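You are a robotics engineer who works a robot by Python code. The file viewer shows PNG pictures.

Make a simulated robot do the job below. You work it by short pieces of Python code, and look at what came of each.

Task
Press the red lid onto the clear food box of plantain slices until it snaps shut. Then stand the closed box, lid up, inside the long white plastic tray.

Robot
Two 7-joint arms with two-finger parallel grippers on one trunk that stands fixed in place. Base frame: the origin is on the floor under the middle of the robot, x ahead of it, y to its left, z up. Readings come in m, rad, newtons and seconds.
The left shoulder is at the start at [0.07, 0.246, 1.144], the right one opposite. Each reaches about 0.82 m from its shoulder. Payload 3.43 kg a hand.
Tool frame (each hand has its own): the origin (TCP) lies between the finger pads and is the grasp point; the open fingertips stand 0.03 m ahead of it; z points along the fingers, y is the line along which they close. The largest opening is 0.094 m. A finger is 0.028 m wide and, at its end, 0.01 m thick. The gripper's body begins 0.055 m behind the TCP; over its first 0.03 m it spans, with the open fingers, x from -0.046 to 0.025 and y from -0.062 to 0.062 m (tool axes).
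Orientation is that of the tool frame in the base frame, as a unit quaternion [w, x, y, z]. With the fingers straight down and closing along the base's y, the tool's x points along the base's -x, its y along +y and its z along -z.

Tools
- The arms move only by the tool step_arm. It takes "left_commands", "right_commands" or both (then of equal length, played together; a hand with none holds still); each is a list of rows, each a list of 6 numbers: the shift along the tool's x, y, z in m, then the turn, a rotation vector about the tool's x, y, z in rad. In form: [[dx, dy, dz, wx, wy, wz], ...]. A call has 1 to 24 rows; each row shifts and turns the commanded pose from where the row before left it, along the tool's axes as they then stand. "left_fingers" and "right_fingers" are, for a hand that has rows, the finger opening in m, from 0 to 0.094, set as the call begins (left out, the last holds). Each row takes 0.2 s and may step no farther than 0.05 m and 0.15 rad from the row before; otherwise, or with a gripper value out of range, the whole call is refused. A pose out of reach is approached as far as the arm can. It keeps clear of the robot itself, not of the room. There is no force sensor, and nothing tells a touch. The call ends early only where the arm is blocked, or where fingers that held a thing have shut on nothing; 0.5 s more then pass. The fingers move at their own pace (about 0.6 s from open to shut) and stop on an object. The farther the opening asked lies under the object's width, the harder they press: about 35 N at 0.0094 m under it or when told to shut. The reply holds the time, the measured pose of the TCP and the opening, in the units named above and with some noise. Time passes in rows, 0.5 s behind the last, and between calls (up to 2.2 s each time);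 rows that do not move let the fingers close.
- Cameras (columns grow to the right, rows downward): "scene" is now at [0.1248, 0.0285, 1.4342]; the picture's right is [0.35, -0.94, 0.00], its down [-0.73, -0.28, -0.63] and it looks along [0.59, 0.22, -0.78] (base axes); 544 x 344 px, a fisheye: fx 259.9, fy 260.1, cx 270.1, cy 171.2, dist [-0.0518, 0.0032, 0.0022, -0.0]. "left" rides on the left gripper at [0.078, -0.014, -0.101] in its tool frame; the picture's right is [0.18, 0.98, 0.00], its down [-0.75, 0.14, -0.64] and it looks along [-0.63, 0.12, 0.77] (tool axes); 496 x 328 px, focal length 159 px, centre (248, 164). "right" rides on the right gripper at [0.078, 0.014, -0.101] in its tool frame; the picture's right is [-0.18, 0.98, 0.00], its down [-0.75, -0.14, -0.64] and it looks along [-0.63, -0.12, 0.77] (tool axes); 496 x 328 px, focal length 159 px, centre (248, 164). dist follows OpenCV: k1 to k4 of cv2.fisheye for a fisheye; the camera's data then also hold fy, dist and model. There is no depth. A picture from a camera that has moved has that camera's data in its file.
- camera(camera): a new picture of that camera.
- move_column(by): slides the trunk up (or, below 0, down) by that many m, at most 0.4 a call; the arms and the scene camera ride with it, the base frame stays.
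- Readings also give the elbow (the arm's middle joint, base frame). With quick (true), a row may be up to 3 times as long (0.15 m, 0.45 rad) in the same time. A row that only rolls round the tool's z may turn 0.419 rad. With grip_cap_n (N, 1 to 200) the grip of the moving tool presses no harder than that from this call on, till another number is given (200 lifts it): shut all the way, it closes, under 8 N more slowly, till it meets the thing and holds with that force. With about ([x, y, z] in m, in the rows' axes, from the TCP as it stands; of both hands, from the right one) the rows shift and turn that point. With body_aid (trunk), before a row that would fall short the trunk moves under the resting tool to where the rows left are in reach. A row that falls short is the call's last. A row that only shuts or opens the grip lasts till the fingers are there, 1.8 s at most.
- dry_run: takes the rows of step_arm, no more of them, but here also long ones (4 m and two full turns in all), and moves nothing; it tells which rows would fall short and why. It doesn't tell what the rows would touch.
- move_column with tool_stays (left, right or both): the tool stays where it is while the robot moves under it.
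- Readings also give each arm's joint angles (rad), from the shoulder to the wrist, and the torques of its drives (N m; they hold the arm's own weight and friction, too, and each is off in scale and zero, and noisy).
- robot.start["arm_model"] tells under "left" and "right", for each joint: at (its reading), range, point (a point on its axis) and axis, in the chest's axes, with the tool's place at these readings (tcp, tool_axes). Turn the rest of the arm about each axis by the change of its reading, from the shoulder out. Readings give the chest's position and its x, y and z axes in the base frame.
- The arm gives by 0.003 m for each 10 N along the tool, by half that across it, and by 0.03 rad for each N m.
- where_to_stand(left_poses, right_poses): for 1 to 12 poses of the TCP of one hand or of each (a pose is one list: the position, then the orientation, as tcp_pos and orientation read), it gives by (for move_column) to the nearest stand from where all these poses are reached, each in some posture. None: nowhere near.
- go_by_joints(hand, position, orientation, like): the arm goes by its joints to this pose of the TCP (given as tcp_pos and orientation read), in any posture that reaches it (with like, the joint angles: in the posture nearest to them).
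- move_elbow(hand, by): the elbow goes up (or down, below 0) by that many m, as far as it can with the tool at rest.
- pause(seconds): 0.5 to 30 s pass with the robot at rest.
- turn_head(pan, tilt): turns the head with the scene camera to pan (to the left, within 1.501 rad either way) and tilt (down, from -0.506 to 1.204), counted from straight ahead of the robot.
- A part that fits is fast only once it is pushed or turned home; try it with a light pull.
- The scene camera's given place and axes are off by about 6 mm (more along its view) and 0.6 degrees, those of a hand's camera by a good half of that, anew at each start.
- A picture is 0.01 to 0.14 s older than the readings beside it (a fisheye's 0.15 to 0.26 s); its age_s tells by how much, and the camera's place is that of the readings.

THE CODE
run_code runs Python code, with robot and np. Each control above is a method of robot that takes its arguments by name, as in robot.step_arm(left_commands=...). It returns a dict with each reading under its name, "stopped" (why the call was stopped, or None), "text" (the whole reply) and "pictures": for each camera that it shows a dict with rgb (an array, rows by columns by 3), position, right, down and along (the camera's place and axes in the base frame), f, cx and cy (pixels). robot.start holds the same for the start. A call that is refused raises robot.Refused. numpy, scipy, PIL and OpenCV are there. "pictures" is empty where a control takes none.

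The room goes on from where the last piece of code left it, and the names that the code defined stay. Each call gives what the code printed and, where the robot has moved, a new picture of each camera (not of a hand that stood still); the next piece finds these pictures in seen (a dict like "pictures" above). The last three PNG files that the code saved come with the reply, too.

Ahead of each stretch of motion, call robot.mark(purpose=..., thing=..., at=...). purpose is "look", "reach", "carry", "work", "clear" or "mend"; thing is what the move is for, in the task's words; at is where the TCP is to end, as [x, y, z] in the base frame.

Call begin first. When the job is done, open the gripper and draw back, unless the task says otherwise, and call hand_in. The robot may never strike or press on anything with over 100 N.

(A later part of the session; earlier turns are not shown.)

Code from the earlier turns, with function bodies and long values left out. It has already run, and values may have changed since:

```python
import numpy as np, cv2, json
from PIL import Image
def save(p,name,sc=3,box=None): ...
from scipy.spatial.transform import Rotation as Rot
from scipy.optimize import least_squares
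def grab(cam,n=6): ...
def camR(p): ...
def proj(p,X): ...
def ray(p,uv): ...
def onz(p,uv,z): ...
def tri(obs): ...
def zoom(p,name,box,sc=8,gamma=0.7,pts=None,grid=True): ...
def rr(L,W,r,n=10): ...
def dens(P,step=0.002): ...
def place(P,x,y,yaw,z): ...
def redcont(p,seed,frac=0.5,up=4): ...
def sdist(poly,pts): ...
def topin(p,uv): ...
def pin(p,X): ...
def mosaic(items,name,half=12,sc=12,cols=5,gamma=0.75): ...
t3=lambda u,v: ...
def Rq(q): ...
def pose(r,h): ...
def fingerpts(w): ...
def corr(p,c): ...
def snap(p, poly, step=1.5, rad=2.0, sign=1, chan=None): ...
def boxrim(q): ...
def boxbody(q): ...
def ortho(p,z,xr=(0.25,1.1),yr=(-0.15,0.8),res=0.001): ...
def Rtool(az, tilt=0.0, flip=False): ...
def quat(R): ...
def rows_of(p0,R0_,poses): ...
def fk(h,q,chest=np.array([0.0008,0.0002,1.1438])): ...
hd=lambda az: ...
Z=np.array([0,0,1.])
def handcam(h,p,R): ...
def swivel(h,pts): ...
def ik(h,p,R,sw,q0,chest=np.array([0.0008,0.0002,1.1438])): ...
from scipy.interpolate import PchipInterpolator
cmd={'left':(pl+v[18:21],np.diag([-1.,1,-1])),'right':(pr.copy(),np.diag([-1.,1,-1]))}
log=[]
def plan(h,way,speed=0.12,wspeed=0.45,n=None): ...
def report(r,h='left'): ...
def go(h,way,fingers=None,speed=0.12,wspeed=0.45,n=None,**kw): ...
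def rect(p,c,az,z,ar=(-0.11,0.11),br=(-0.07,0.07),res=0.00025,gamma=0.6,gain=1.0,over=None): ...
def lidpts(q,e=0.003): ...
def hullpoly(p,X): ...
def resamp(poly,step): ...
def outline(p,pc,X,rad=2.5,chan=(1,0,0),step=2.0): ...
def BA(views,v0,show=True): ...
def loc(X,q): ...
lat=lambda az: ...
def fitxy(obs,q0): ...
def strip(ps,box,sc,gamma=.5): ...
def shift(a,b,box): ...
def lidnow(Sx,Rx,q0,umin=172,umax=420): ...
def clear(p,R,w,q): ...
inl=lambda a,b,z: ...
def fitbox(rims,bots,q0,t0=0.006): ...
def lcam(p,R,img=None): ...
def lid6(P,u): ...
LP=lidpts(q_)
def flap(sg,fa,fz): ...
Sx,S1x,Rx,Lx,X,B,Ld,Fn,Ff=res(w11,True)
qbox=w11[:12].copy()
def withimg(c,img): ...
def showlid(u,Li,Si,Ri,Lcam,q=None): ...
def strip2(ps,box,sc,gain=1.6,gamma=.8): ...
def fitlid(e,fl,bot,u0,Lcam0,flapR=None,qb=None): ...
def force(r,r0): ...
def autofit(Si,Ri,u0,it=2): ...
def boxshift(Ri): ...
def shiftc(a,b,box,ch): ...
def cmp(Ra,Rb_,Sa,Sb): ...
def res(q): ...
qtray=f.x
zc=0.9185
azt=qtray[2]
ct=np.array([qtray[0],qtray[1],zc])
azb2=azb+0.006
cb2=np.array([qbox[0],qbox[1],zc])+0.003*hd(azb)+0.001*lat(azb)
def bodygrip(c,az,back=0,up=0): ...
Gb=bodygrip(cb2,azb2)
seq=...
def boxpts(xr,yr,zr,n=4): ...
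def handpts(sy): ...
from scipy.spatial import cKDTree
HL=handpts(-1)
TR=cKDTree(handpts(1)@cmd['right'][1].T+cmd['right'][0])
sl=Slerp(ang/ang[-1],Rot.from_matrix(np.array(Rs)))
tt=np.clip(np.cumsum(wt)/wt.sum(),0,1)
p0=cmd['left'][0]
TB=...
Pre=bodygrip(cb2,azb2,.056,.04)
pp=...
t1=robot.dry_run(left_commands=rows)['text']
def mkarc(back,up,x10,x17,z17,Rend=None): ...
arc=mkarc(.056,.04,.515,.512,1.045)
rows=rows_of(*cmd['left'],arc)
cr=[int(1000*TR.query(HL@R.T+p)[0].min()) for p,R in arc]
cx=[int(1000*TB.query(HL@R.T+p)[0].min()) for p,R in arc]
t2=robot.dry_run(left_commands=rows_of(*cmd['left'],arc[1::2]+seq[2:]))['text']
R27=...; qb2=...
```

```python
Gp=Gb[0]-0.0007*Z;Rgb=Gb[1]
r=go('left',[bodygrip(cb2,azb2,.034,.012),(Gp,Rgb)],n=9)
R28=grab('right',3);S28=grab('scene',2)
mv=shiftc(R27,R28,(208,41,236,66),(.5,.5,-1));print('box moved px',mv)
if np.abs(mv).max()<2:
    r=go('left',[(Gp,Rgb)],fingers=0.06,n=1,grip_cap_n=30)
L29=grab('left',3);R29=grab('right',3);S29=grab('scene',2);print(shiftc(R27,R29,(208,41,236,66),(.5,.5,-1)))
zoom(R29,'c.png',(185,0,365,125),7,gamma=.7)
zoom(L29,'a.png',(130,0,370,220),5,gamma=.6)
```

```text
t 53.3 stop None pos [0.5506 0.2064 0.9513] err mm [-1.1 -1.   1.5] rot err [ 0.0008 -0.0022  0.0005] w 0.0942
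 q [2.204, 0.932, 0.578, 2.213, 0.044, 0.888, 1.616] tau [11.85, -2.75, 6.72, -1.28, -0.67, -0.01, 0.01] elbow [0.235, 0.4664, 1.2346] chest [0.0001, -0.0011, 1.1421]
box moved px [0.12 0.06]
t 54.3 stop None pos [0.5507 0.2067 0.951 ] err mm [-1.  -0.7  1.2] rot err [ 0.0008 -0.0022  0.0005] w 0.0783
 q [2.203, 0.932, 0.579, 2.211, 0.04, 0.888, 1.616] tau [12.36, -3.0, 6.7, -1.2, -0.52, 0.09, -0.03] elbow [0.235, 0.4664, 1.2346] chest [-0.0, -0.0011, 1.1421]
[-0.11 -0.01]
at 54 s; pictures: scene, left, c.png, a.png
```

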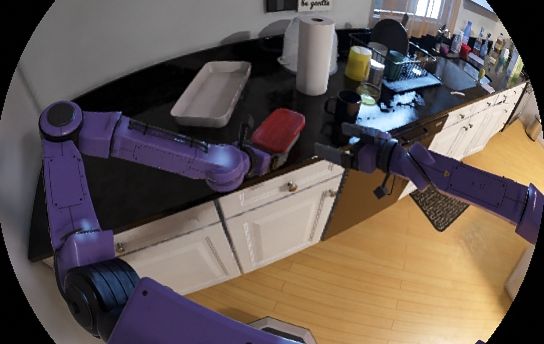

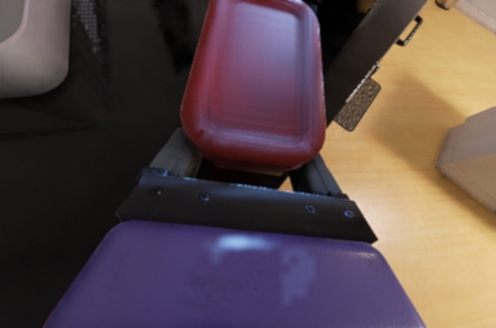

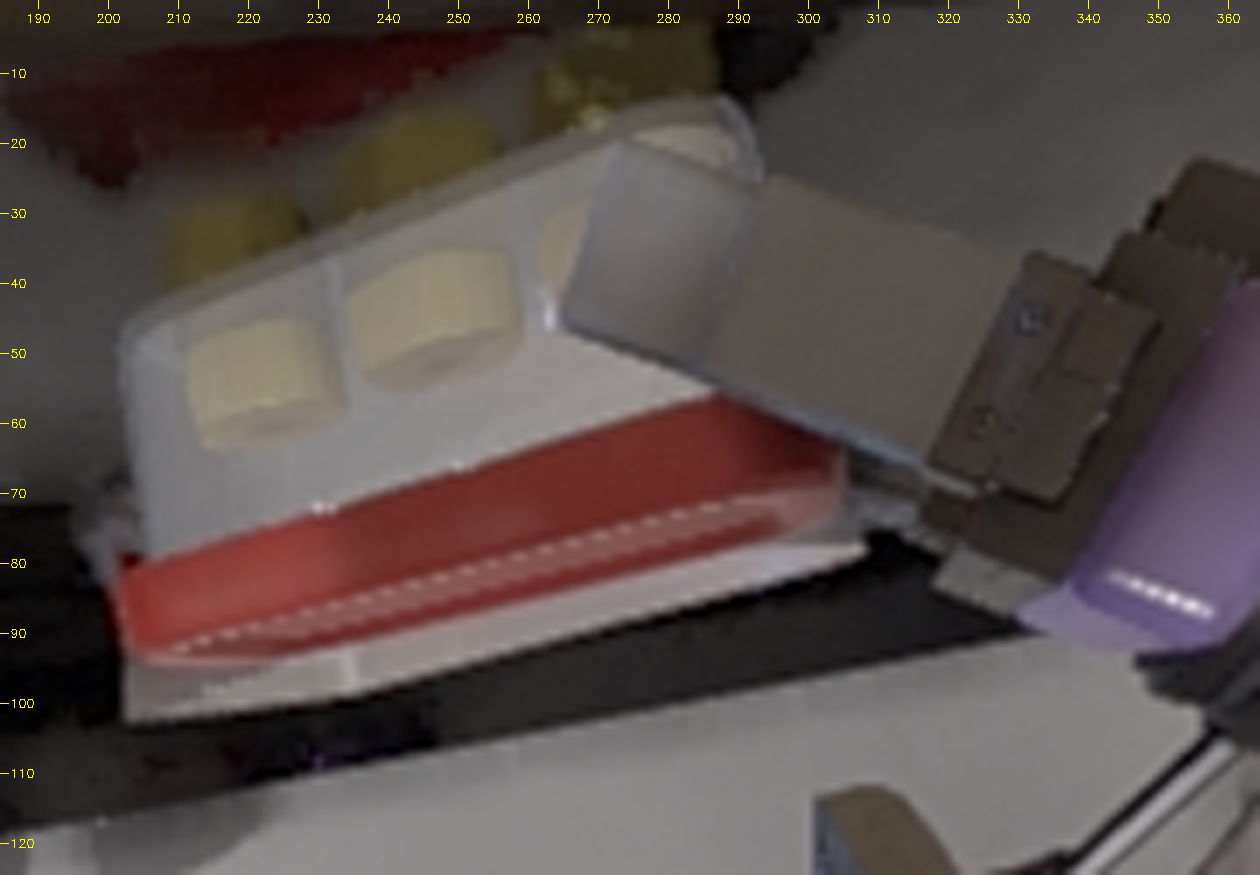

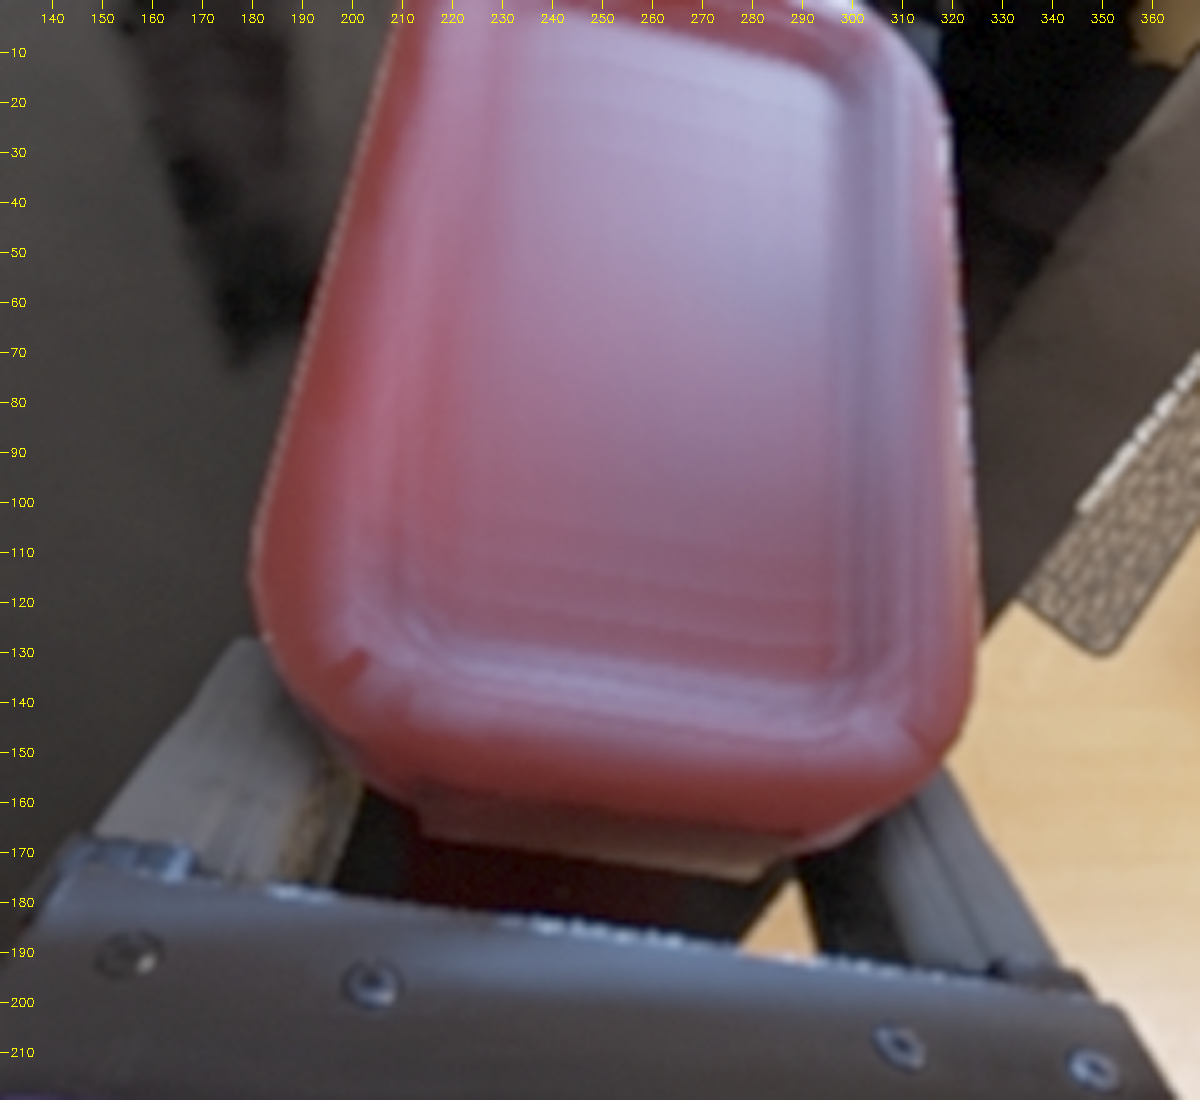

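```python
Gt=bodygrip(ct+0.015*hd(azt),azt,0,.002)
robot.mark(purpose='carry',thing='closed food box',at=[float(x) for x in Gt[0]])
r=go('left',[(Gp+0.022*Z,Rgb)],n=5)
L30=grab('left',3);R30=grab('right',3);S30=grab('scene',2);r30=r
q=qb2.copy();q[3]+=.022;q[8]+=.022;u=np.r_[cb2[:2]+.001*hd(azb2),0.9679+.022,azb2,0,0]
print('in hand',shiftc(L29,L30,(175,95,215,160),(1,-1,0)),shiftc(L29,L30,(290,1,325,40),(.3,.6,.1)))
zoom(R30,'c.png',(185,0,365,125),7,gamma=.7,pts=[proj(Rx,boxbody(q)[:40]),proj(Rx,lid6(LP,u))])
```

```text
t 55.7 stop None pos [0.552  0.2077 0.9728] err mm [0.3 0.3 1. ] rot err [0.0012 0.0023 0.0005] w 0.0783
 q [2.283, 0.941, 0.567, 2.231, 0.14, 0.869, 1.562] tau [13.63, -4.24, 7.71, -1.78, -0.79, 0.02, -0.01] elbow [0.229, 0.4702, 1.2422] chest [0.0003, -0.001, 1.1421]
Traceback (most recent call last):
  File "code55", line 6, in <module>
    q=qb2.copy();q[3]+=.022;q[8]+=.022;u=np.r_[cb2[:2]+.001*hd(azb2),0.9679+.022,azb2,0,0]
                                               ~~~~~~~^~~~~~~~~~~~~~
ValueError: operands could not be broadcast together with shapes (2,) (3,)
at 56 s; pictures: scene, left
```

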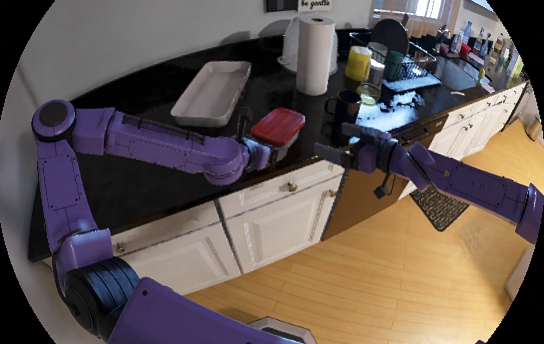

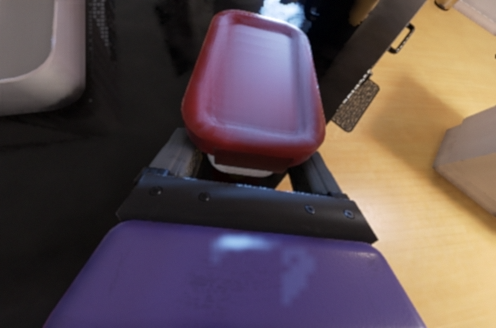

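```python
q=qb2.copy();q[3]+=.022;q[8]+=.022;u=np.r_[(cb2+.001*hd(azb2))[:2],0.9679+.022,azb2,0,0]
zoom(R30,'c.png',(185,0,365,125),7,gamma=.7,pts=[proj(Rx,boxbody(q)[:40]),proj(Rx,lid6(LP,u))])
u30=autofit(S30,R30,u+np.array([.003,0,-.009,0,.19,0]),4)
```

```text
lid in box [7.9 3.3] z 0.9776 ypr [ 0.004  0.161 -0.054] skirt vs rim [-13.9 -10.6   6.8  13.4  15.3  12.   -5.3 -11.9] res 0.23
at 56 s; pictures: c.png
```

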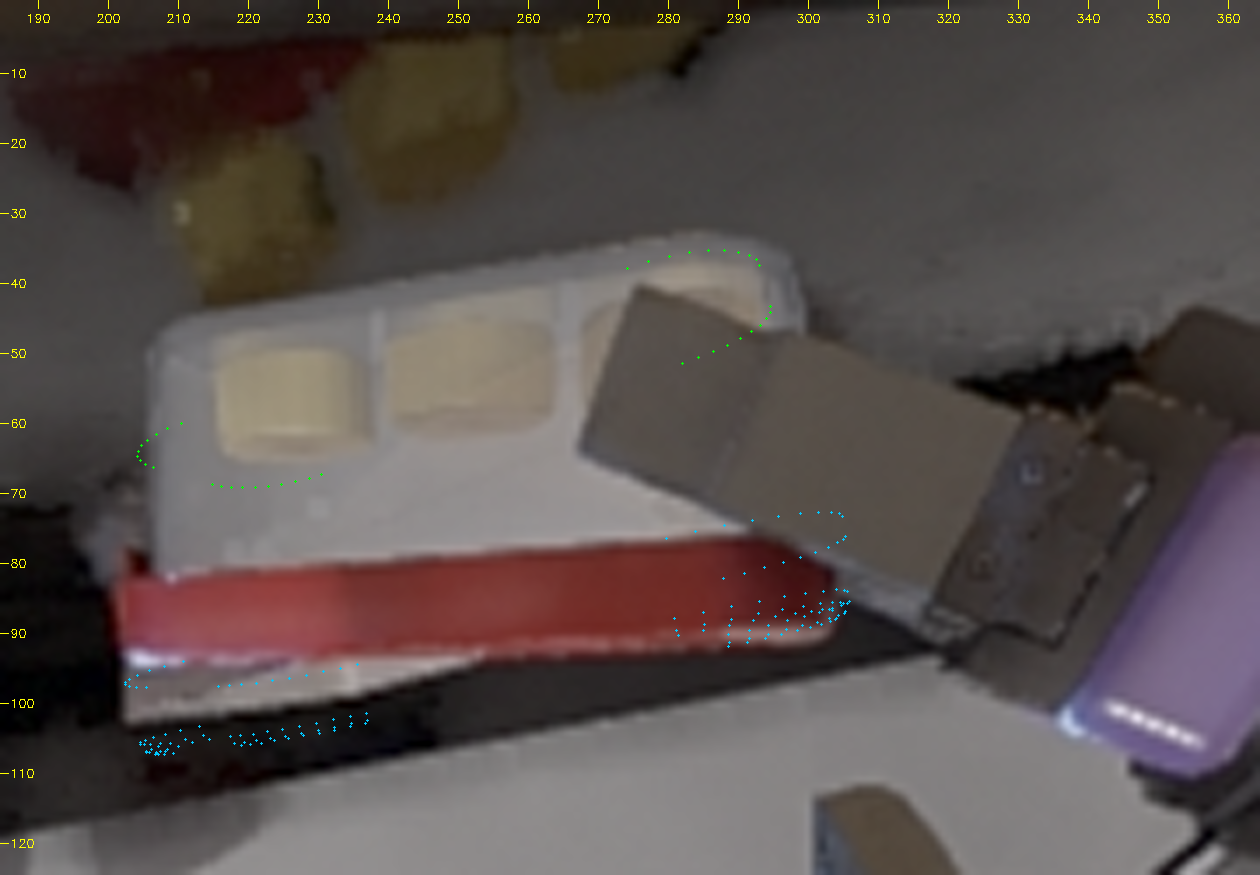

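```python
def fitLR(Li,Ri,r,u0,ex=np.zeros(6),it=4,free=False):
    Lq0=lcam(*cmdpose(r),Li);u=u0.copy()
    for k in range(it):
        Lq=corr(Lq0,ex);Ld=lid6(LP,u);rad=4 if k<2 else 2
        a=outline(Ri,Rx,Ld,rad=rad*.7,chan=(0.5,-1,0));a=a[(a[:,0]>211)&((a[:,0]<248)|((a[:,0]<283)&(a[:,1]<np.interp(a[:,0],[211,283],[86,80 if u[4]>.05 else 66]))))]
        b=outline(Li,Lq,Ld,rad=rad,chan=(1,0,0));b=b[(b[:,1]>3)&(b[:,1]<122)&~((b[:,0]>258)&(b[:,1]<28))]
        f=least_squares(lambda u:np.r_[sdist(pin(Rx,lid6(LP,u)),topin(Rx,a)),sdist(pin(Lq,lid6(LP,u)),topin(Lq,b))],u,x_scale=.01,loss='soft_l1',f_scale=.5);u=f.x
    print(np.round(loc(u[:3],qb2)[0]*1000,1),u[3:]-[azb2,0,0],np.median(np.abs(f.fun)));return u,Lq,b
cmdpose=lambda r:[c for c,x in log if x is r][0]
r29=log[-2][1]
uA,LqA,bA=fitLR(L29,R29,r29,np.r_[cb2[:2],.9679,azb2,0,0]);uB,LqB,bB=fitLR(L30,R30,r30,np.r_[cb2[:2],.981,azb2,.175,0])
Fn_=flap(-1,.0858,-.0069)
zoom(L29,'a.png',(150,0,350,200),5,gamma=.6,pts=[bA,proj(LqA,lid6(np.vstack([LP,Fn_]),uA))])
zoom(L30,'b.png',(150,0,350,200),5,gamma=.6,pts=[bB,proj(LqB,lid6(np.vstack([LP,Fn_]),uB))])
# side view of the hand, rectified on vertical planes along the box
def side(p,b,ar=(-.30,.10),zr=(-.03,.17),res=.0003):
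    A,Zz=np.meshgrid(np.arange(*ar,res),np.arange(zr[1],zr[0],-res));X=cb2+A.reshape(-1,1)*hd(azb2)+b*lat(azb2)+Zz.reshape(-1,1)*Z
    uv=proj(Rx,X).reshape(*A.shape,2).astype('float32');im=(np.clip(cv2.remap(np.asarray(p['rgb'],'float32'),uv[...,0],uv[...,1],cv2.INTER_CUBIC)*1.5/255,0,1)**.7*255).astype('uint8')
    for g in range(int(ar[0]*1000),int(ar[1]*1000),20):
        cv2.putText(im,str(g),(int((g/1000-ar[0])/res)-10,12),0,.35,(255,255,0))
        for h in range(0,int(zr[1]*1000),20):cv2.circle(im,(int((g/1000-ar[0])/res),int((zr[1]-h/1000)/res)),1,(255,255,0) if h else (0,255,0),-1)
    return im
Image.fromarray(np.vstack([side(R29,-.05,zr=(-.02,.12)),side(R30,-.05,zr=(-.02,.12))])).save('c.png')
```

```text
[  7.2   1.4 962.5] [ 0.0117  0.0048 -0.129 ] 0.11446650123120605
[ 10.1   1.8 975.2] [ 0.0133  0.1507 -0.1128] 0.23449668986658878
at 56 s; pictures: a.png, b.png, c.png
```

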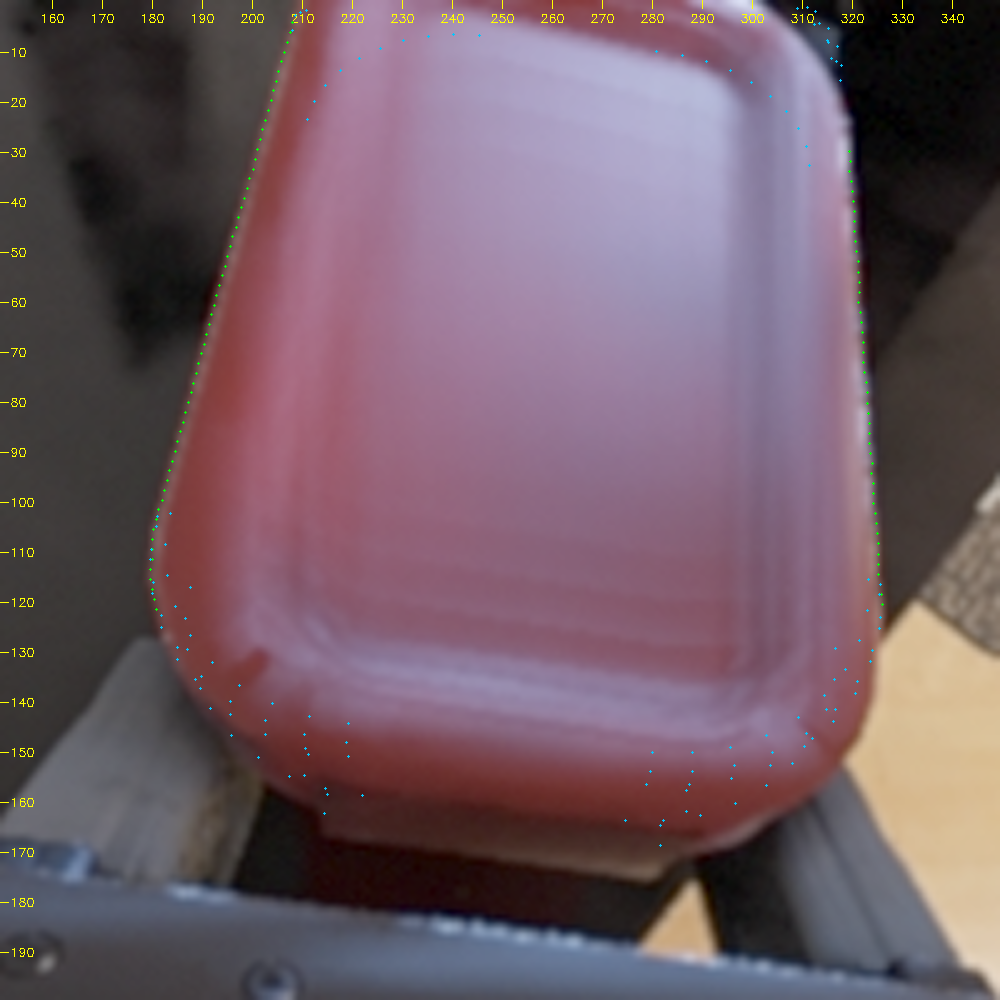

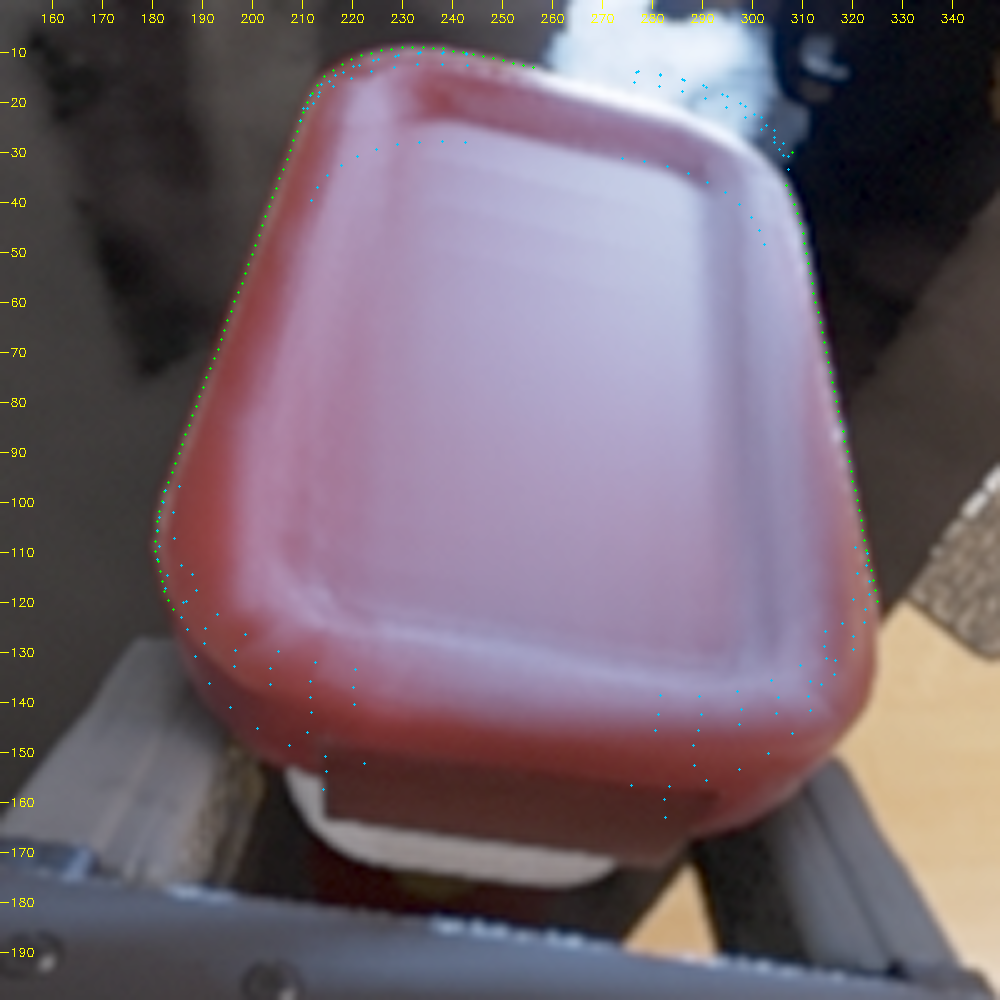

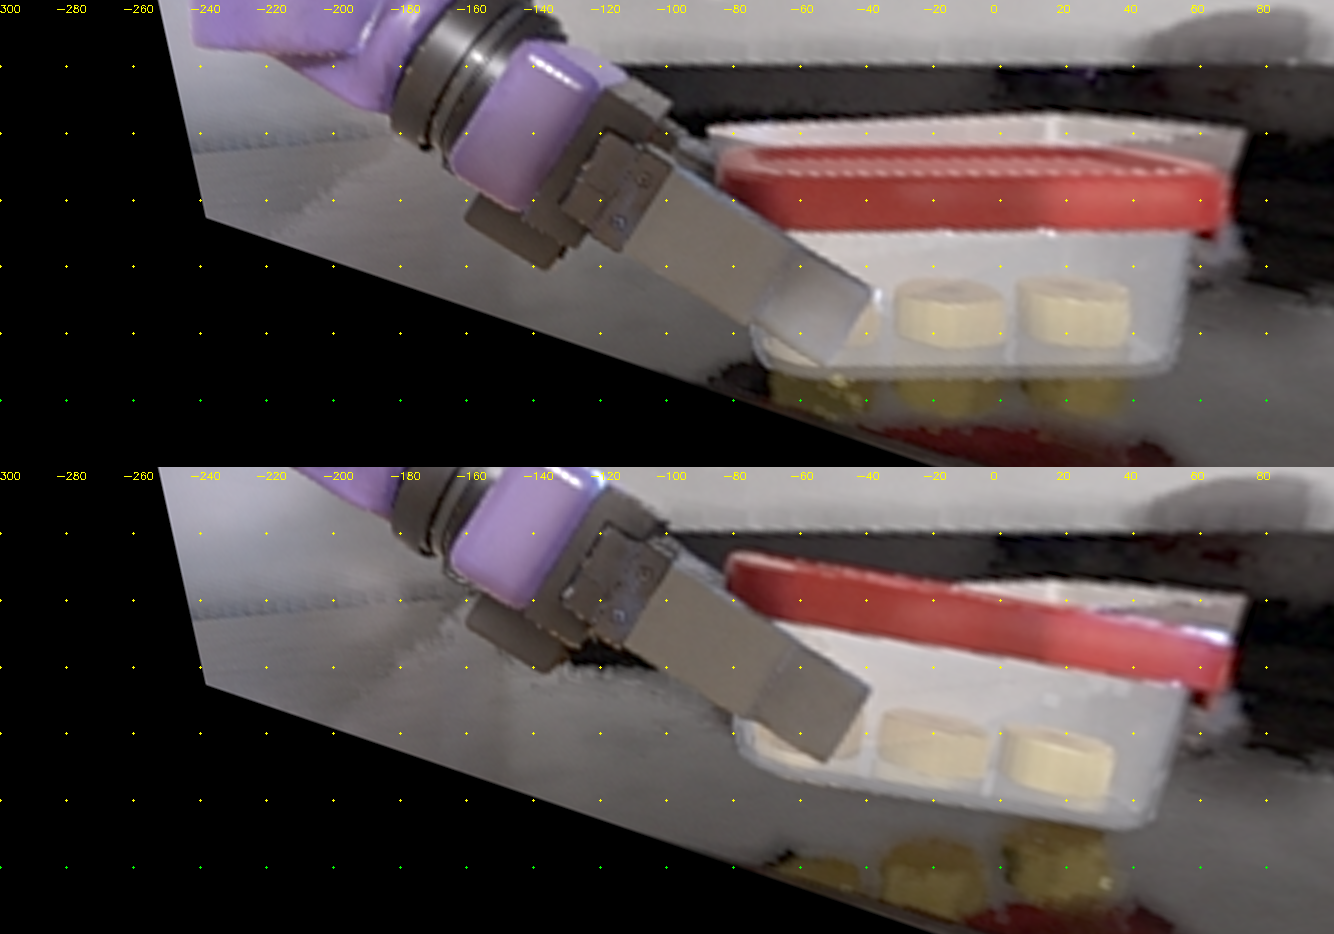

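```python
def deepgrip(c,az,thd,up=0,back=0,zp=0.0409,reach=0.038):
    R=Rtool(az,np.pi/2-np.radians(thd));piv=c-0.050*hd(az)+zp*Z   # fingers' upper edge at the start of the straight wall
    return piv-0.014*R[:,0]+(reach-0.0305)*R[:,2]-back*hd(az)+up*Z,R
cb3=cb2+0.001*hd(azb2)+0.0008*lat(azb2)
Gd=deepgrip(cb3,azb2,20.8)
key=np.array([(-.014,0,.0305),(.014,0,.0305),(-.046,0,-.055),(.025,0,-.055),(-.045,0,-.19)])
print(np.round((loc(key@Gd[1].T+Gd[0],np.r_[cb3[:2],azb2])-[0,0,zc])*1000,1))
robot.mark(purpose='mend',thing='closed food box',at=[float(x) for x in Gd[0]])
r=go('left',[(Gp,Rgb)],n=4)
ps=[cmd['left']]*2+plan('left',[Gd],n=5)
print([np.round((key@R.T+p)[:,2].min()-zc,4) for p,R in ps])
r=robot.step_arm(left_commands=rows_of(*cmd['left'],ps),left_fingers=0.090);cmd['left']=ps[-1];log.append((cmd['left'],r));report(r)
R31=grab('right',3);L31=grab('left',2);print(shiftc(R29,R31,(208,41,236,66),(.5,.5,-1)))
Image.fromarray(side(R31,-.05,zr=(-.02,.14))).save('c.png')
```

```text
[[ -24.4    0.     1.2]
 [ -14.5    0.    27.4]
 [-115.7    0.     1.7]
 [ -90.5    0.    68.1]
 [-241.6    0.    50.6]]
t 56.9 stop None pos [0.5515 0.2082 0.9517] err mm [-0.2  0.8  1.9] rot err [-0.0005 -0.0065  0.0023] w 0.0783
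 q [2.201, 0.939, 0.581, 2.213, 0.037, 0.888, 1.613] tau [11.94, -2.85, 7.07, -1.41, -0.59, 0.02, 0.03] elbow [0.2328, 0.4681, 1.235] chest [-0.0, -0.001, 1.1421]
[np.float64(0.0033), np.float64(0.0033), np.float64(0.003), np.float64(0.0024), np.float64(0.0019), np.float64(0.0014), np.float64(0.0012)]
t 59.1 stop None pos [0.5723 0.2037 0.9463] err mm [-0.7 -0.9  2.7] rot err [0.0034 0.002  0.0012] w 0.0895
 q [2.009, 0.939, 0.667, 2.145, -0.353, 0.998, 1.777] tau [12.53, -2.92, 7.07, -0.34, -0.73, 0.23, -0.02] elbow [0.2503, 0.4684, 1.2031] chest [0.0001, -0.001, 1.1421]
[0.09 0.18]
at 59 s; pictures: scene, left, c.png
```

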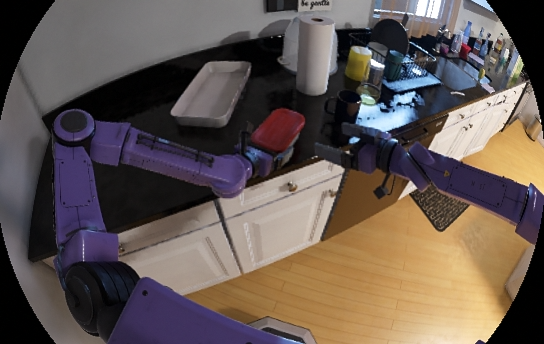

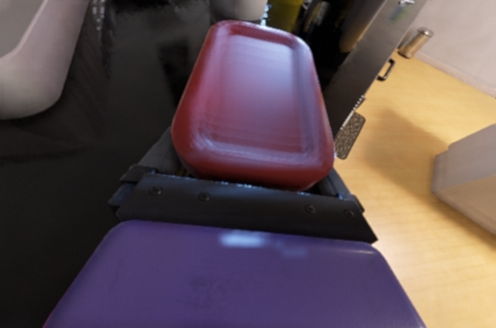

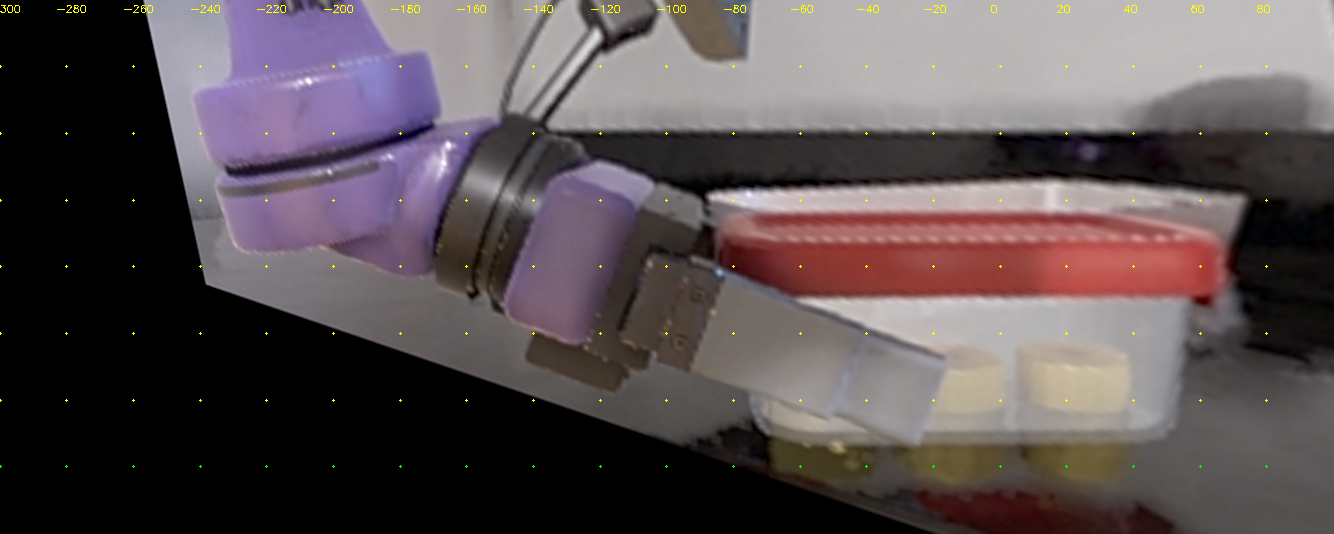

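```python
Gd2=(Gd[0]-0.0018*Z+0.001*hd(azb2),Gd[1])
r=go('left',[Gd2],n=1)
r=go('left',[Gd2],fingers=0.06,n=1,grip_cap_n=200);r32=r
R32=grab('right',3);L32=grab('left',2);print(shiftc(R31,R32,(208,41,236,66),(.5,.5,-1)))
if abs(r['left_width']-0.078)<0.002:
    robot.mark(purpose='carry',thing='closed food box',at=[float(x) for x in deepgrip(ct+0.04*hd(azt),azt,26,.002)[0]])
    r=go('left',[(Gd2[0]+0.025*Z,Gd2[1])],n=5)
R33=grab('right',3);L33=grab('left',2);S33=grab('scene',2);r33=r
Image.fromarray(np.vstack([side(R32,-.05,zr=(-.02,.12)),side(R33,-.05,zr=(-.02,.12))])).save('c.png')
```

```text
t 59.6 stop None pos [0.5739 0.204  0.9431] err mm [-0.1 -0.4  1.3] rot err [ 0.0017  0.001  -0.0001] w 0.0895
 q [2.004, 0.937, 0.667, 2.14, -0.358, 0.998, 1.78] tau [12.65, -3.01, 7.36, -0.71, -0.77, 0.11, 0.06] elbow [0.2466, 0.4674, 1.2019] chest [0.0001, -0.001, 1.1421]
t 60.1 stop None pos [0.5739 0.204  0.943 ] err mm [-0.1 -0.4  1.2] rot err [ 0.0016 -0.0007  0.    ] w 0.0833
 q [2.002, 0.937, 0.668, 2.138, -0.36, 0.998, 1.782] tau [12.73, -1.89, 6.86, -0.52, -0.72, 0.13, -0.01] elbow [0.2466, 0.4674, 1.2019] chest [-0.0, -0.001, 1.1421]
[-0.15  0.06]
at 60 s; pictures: scene, left, c.png
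```

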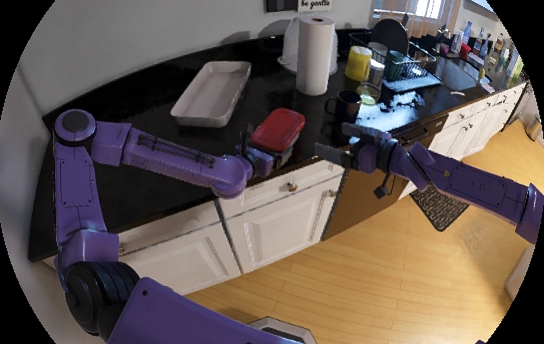

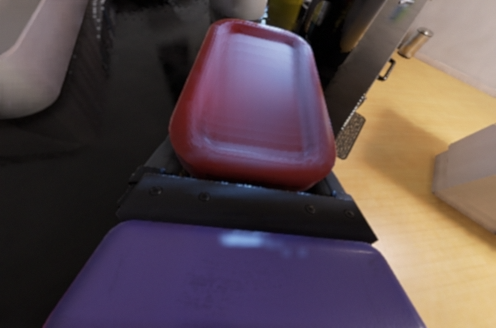

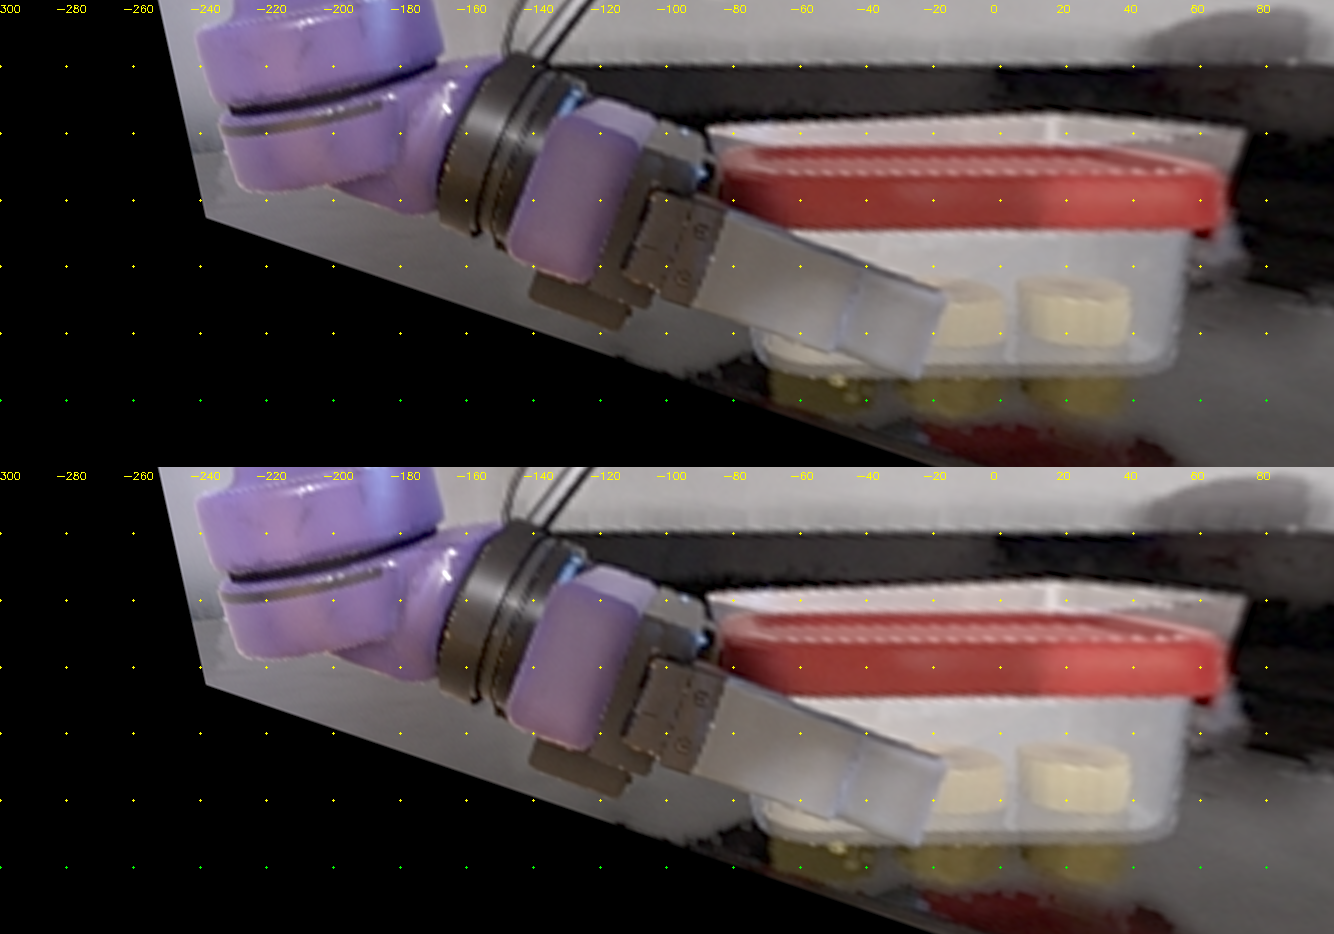

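```python
r=robot.pause(seconds=0.5);report(r)
R34=grab('right',6);L34=grab('left',3);print(shiftc(R31,R34,(208,41,236,66),(.5,.5,-1)),shiftc(R31,R34,(198,74,232,102),(1,-1,0)))
Image.fromarray(np.vstack([side(R29,-.042,ar=(-.12,0.02),zr=(-.005,.08),res=.00015),side(R34,-.042,ar=(-.12,0.02),zr=(-.005,.08),res=.00015)])).save('c.png')
zoom(L34,'a.png',(110,100,390,230),5,gamma=.5)
```

```text
t 60.6 stop None pos [0.5739 0.204  0.943 ] err mm [-0.1 -0.4  1.2] rot err [ 0.0016 -0.0007  0.    ] w 0.0833
 q [2.002, 0.937, 0.668, 2.138, -0.36, 0.997, 1.782] tau [12.77, -2.31, 6.75, -0.71, -0.62, 0.16, 0.02] elbow [0.2466, 0.4674, 1.2019] chest [-0.0, -0.0011, 1.1421]
[-0.14  0.02] [-0.07  0.02]
at 61 s; pictures: scene, c.png, a.png
```

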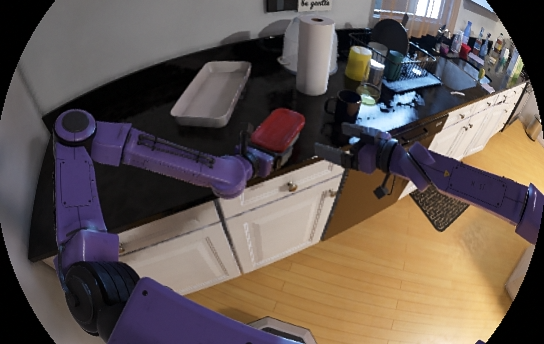

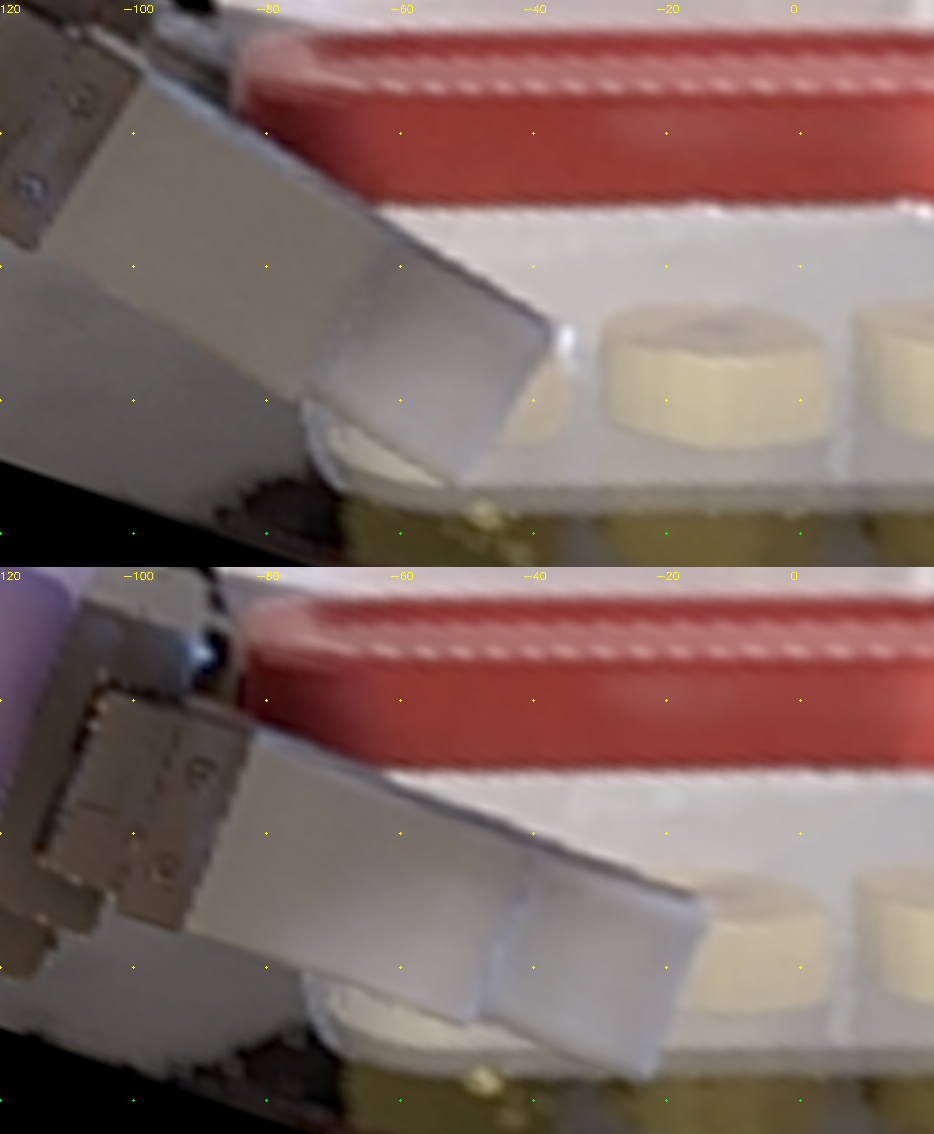

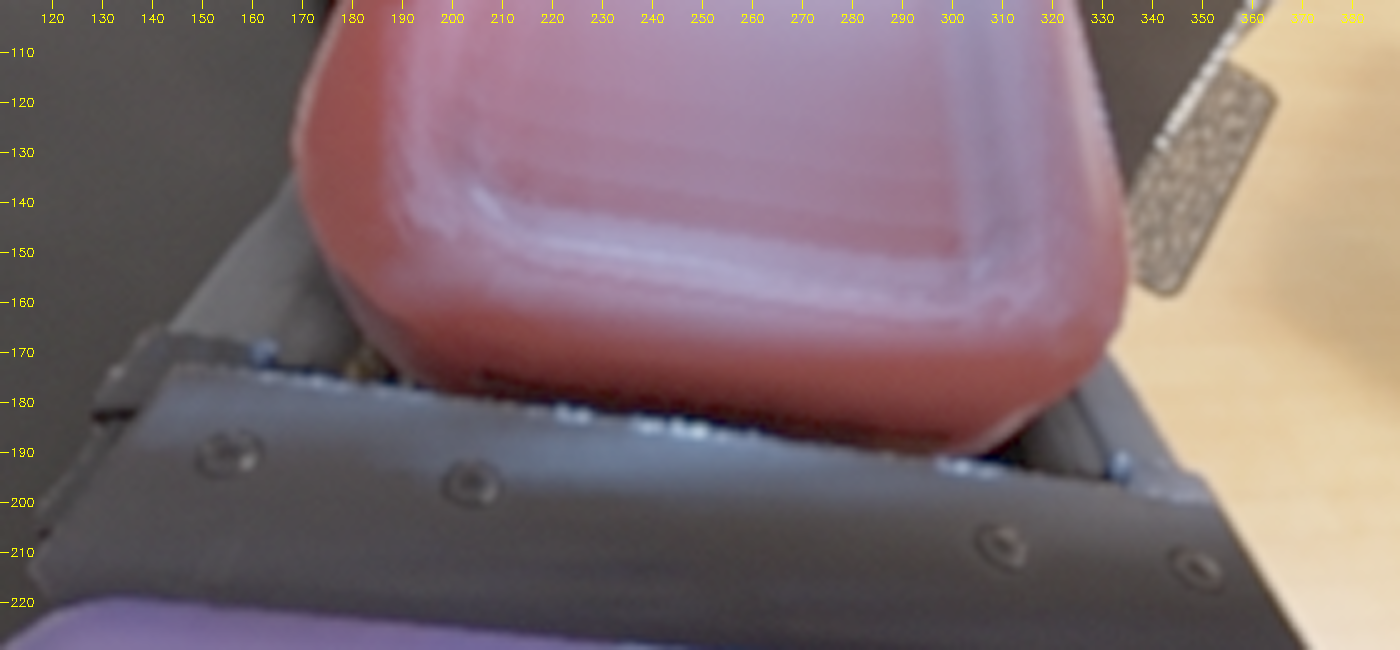

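```python
robot.mark(purpose='carry',thing='closed food box',at=[float(x) for x in deepgrip(ct+0.04*hd(azt),azt,26,.002)[0]])
r=go('left',[(Gd2[0]+0.025*Z,Gd2[1])],n=5);print('F',force(r,r32))
R35=grab('right',4);L35=grab('left',2);S35=grab('scene',2);r35=r
Image.fromarray(np.vstack([side(R34,-.042,zr=(-.02,.12)),side(R35,-.042,zr=(-.02,.12))])).save('c.png')
```

```text
t 62.0 stop None pos [0.5736 0.204  0.9685] err mm [-0.4 -0.4  1.7] rot err [0.0034 0.002  0.0012] w 0.0833
 q [2.084, 0.956, 0.663, 2.171, -0.264, 0.974, 1.728] tau [14.04, -2.18, 7.69, -0.81, -0.86, 0.14, -0.05] elbow [0.2404, 0.4721, 1.2104] chest [0.0003, -0.001, 1.1421]
F [-0.9753  0.5463 -1.8206]
at 62 s; pictures: scene, left, c.png
```

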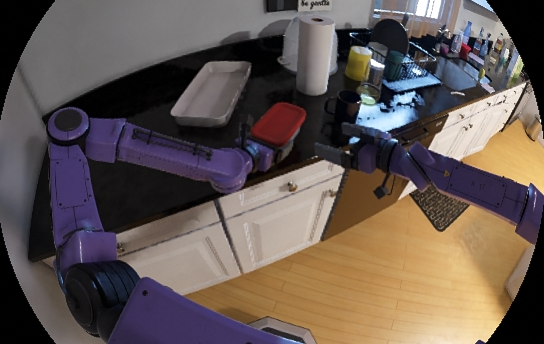

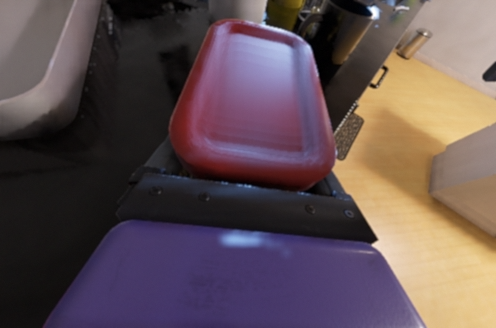

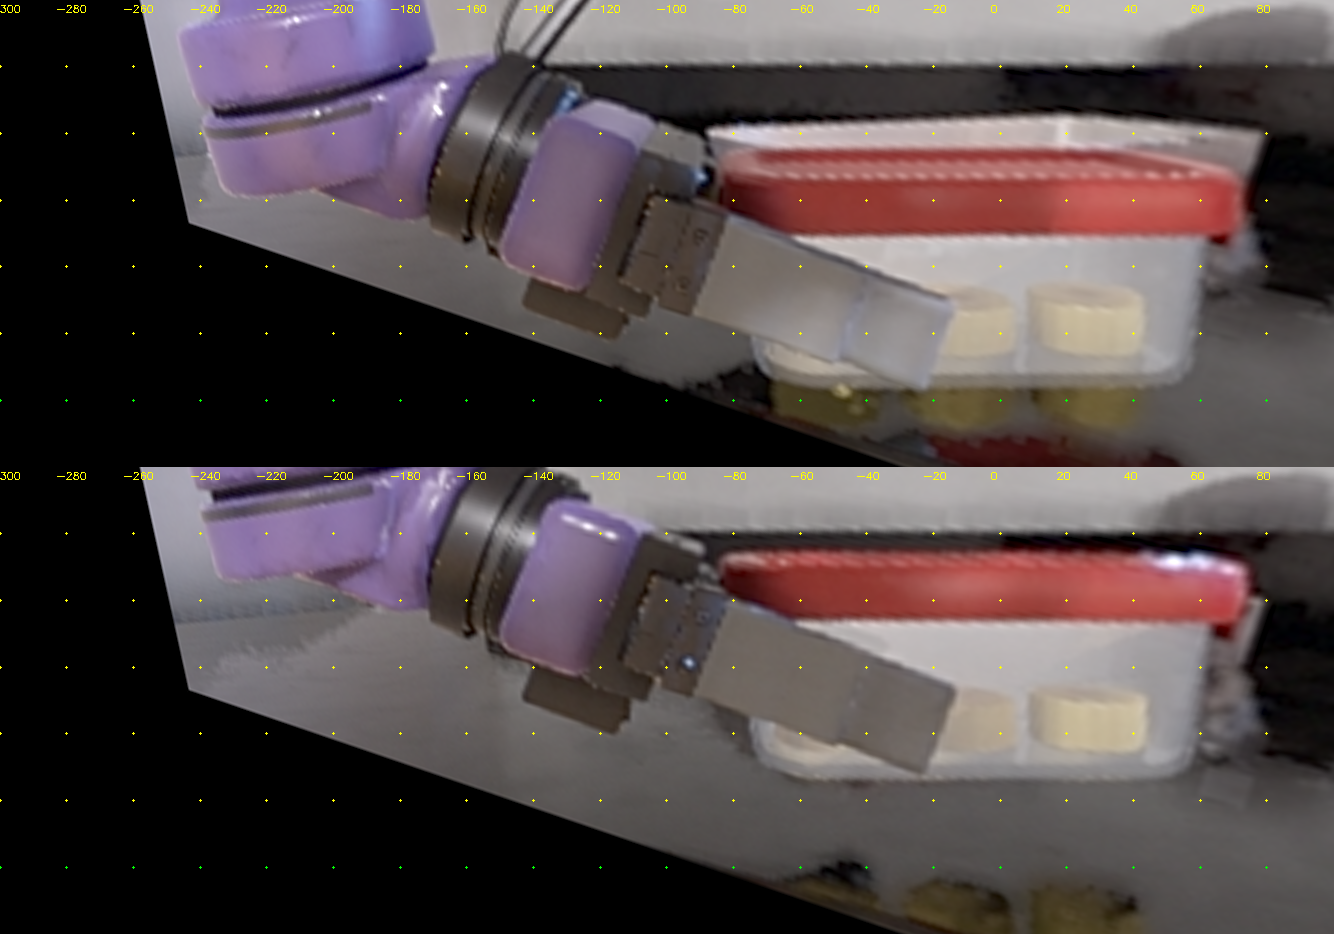

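```python
cbn=cb3.copy()
def carry(c,az,up):
    D=Rot.from_rotvec([0,0,az-azb2]).as_matrix();return c+D@(Gd2[0]-cbn)+up*Z,D@Gd2[1]
cT=ct+0.06*hd(azt)-0.006*lat(azt)
mix=lambda t,up:carry(cbn+(cT-cbn)*t,azb2+(azt-azb2)*t,up)
way=[mix(.10,.065),mix(.35,.085),mix(.8,.085),mix(1,.062)]
ps=plan('left',way,n=22)
TT=cKDTree(place(dens(rr(*qtray[4:7])),qtray[0],qtray[1],azt,qtray[3]))
BX=(np.vstack([place(dens(rr(.16,.09,.01),.005),cbn[0],cbn[1],azb2,zc),place(dens(rr(.175,.1,.02),.005),cbn[0],cbn[1],azb2,zc+.045)])-Gd2[0])@Gd2[1]
print([int(1000*TT.query(np.vstack([HL,BX])@R.T+p)[0].min()) for p,R in ps])
t1=robot.dry_run(left_commands=rows_of(*cmd['left'],ps+[mix(1,.03),mix(1,-.002)]))['text'];print(t1)
if t1.startswith('every'):
    robot.mark(purpose='carry',thing='closed food box',at=[float(x) for x in mix(1,.003)[0]])
    r=go('left',way,n=22);r36=r
    R36=grab('right',4);L36=grab('left',3);S36=grab('scene',3)
    Lq=lcam(*pose(r,'left'),L36);x,y,yaw,zt,L,W,r_,_,Lb,Wb,rb_=qtray
    TP=np.vstack([place(dens(rr(L,W,r_),.01),x,y,yaw,zt),place(dens(rr(Lb-.005,Wb-.005,rb_),.01),x,y,yaw,zc+.003)])
    zoom(L36,'a.png',(60,0,440,240),3,gamma=.7,pts=[proj(Lq,TP)])
    zoom(R36,'c.png',(180,55,380,165),6,gamma=.6,pts=[proj(Rx,TP)])
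```

```text
[109, 104, 97, 87, 76, 64, 52, 42, 36, 34, 35, 35, 35, 35, 35, 35, 33, 29, 27, 28, 31, 33]
every row is in reach
t 67.6 stop None pos [0.7971 0.4938 1.0073] err mm [0.1 0.  3.5] rot err [-0.0021 -0.0002 -0.0024] w 0.0833
 q [1.833, 0.661, 0.623, 0.833, 0.508, 0.134, 1.77] tau [20.91, -2.95, 4.85, -6.07, -0.14, 0.13, 0.03] elbow [0.3069, 0.4098, 1.1818] chest [0.0003, -0.0008, 1.1422]
at 68 s; pictures: scene, left, a.png, c.png
```

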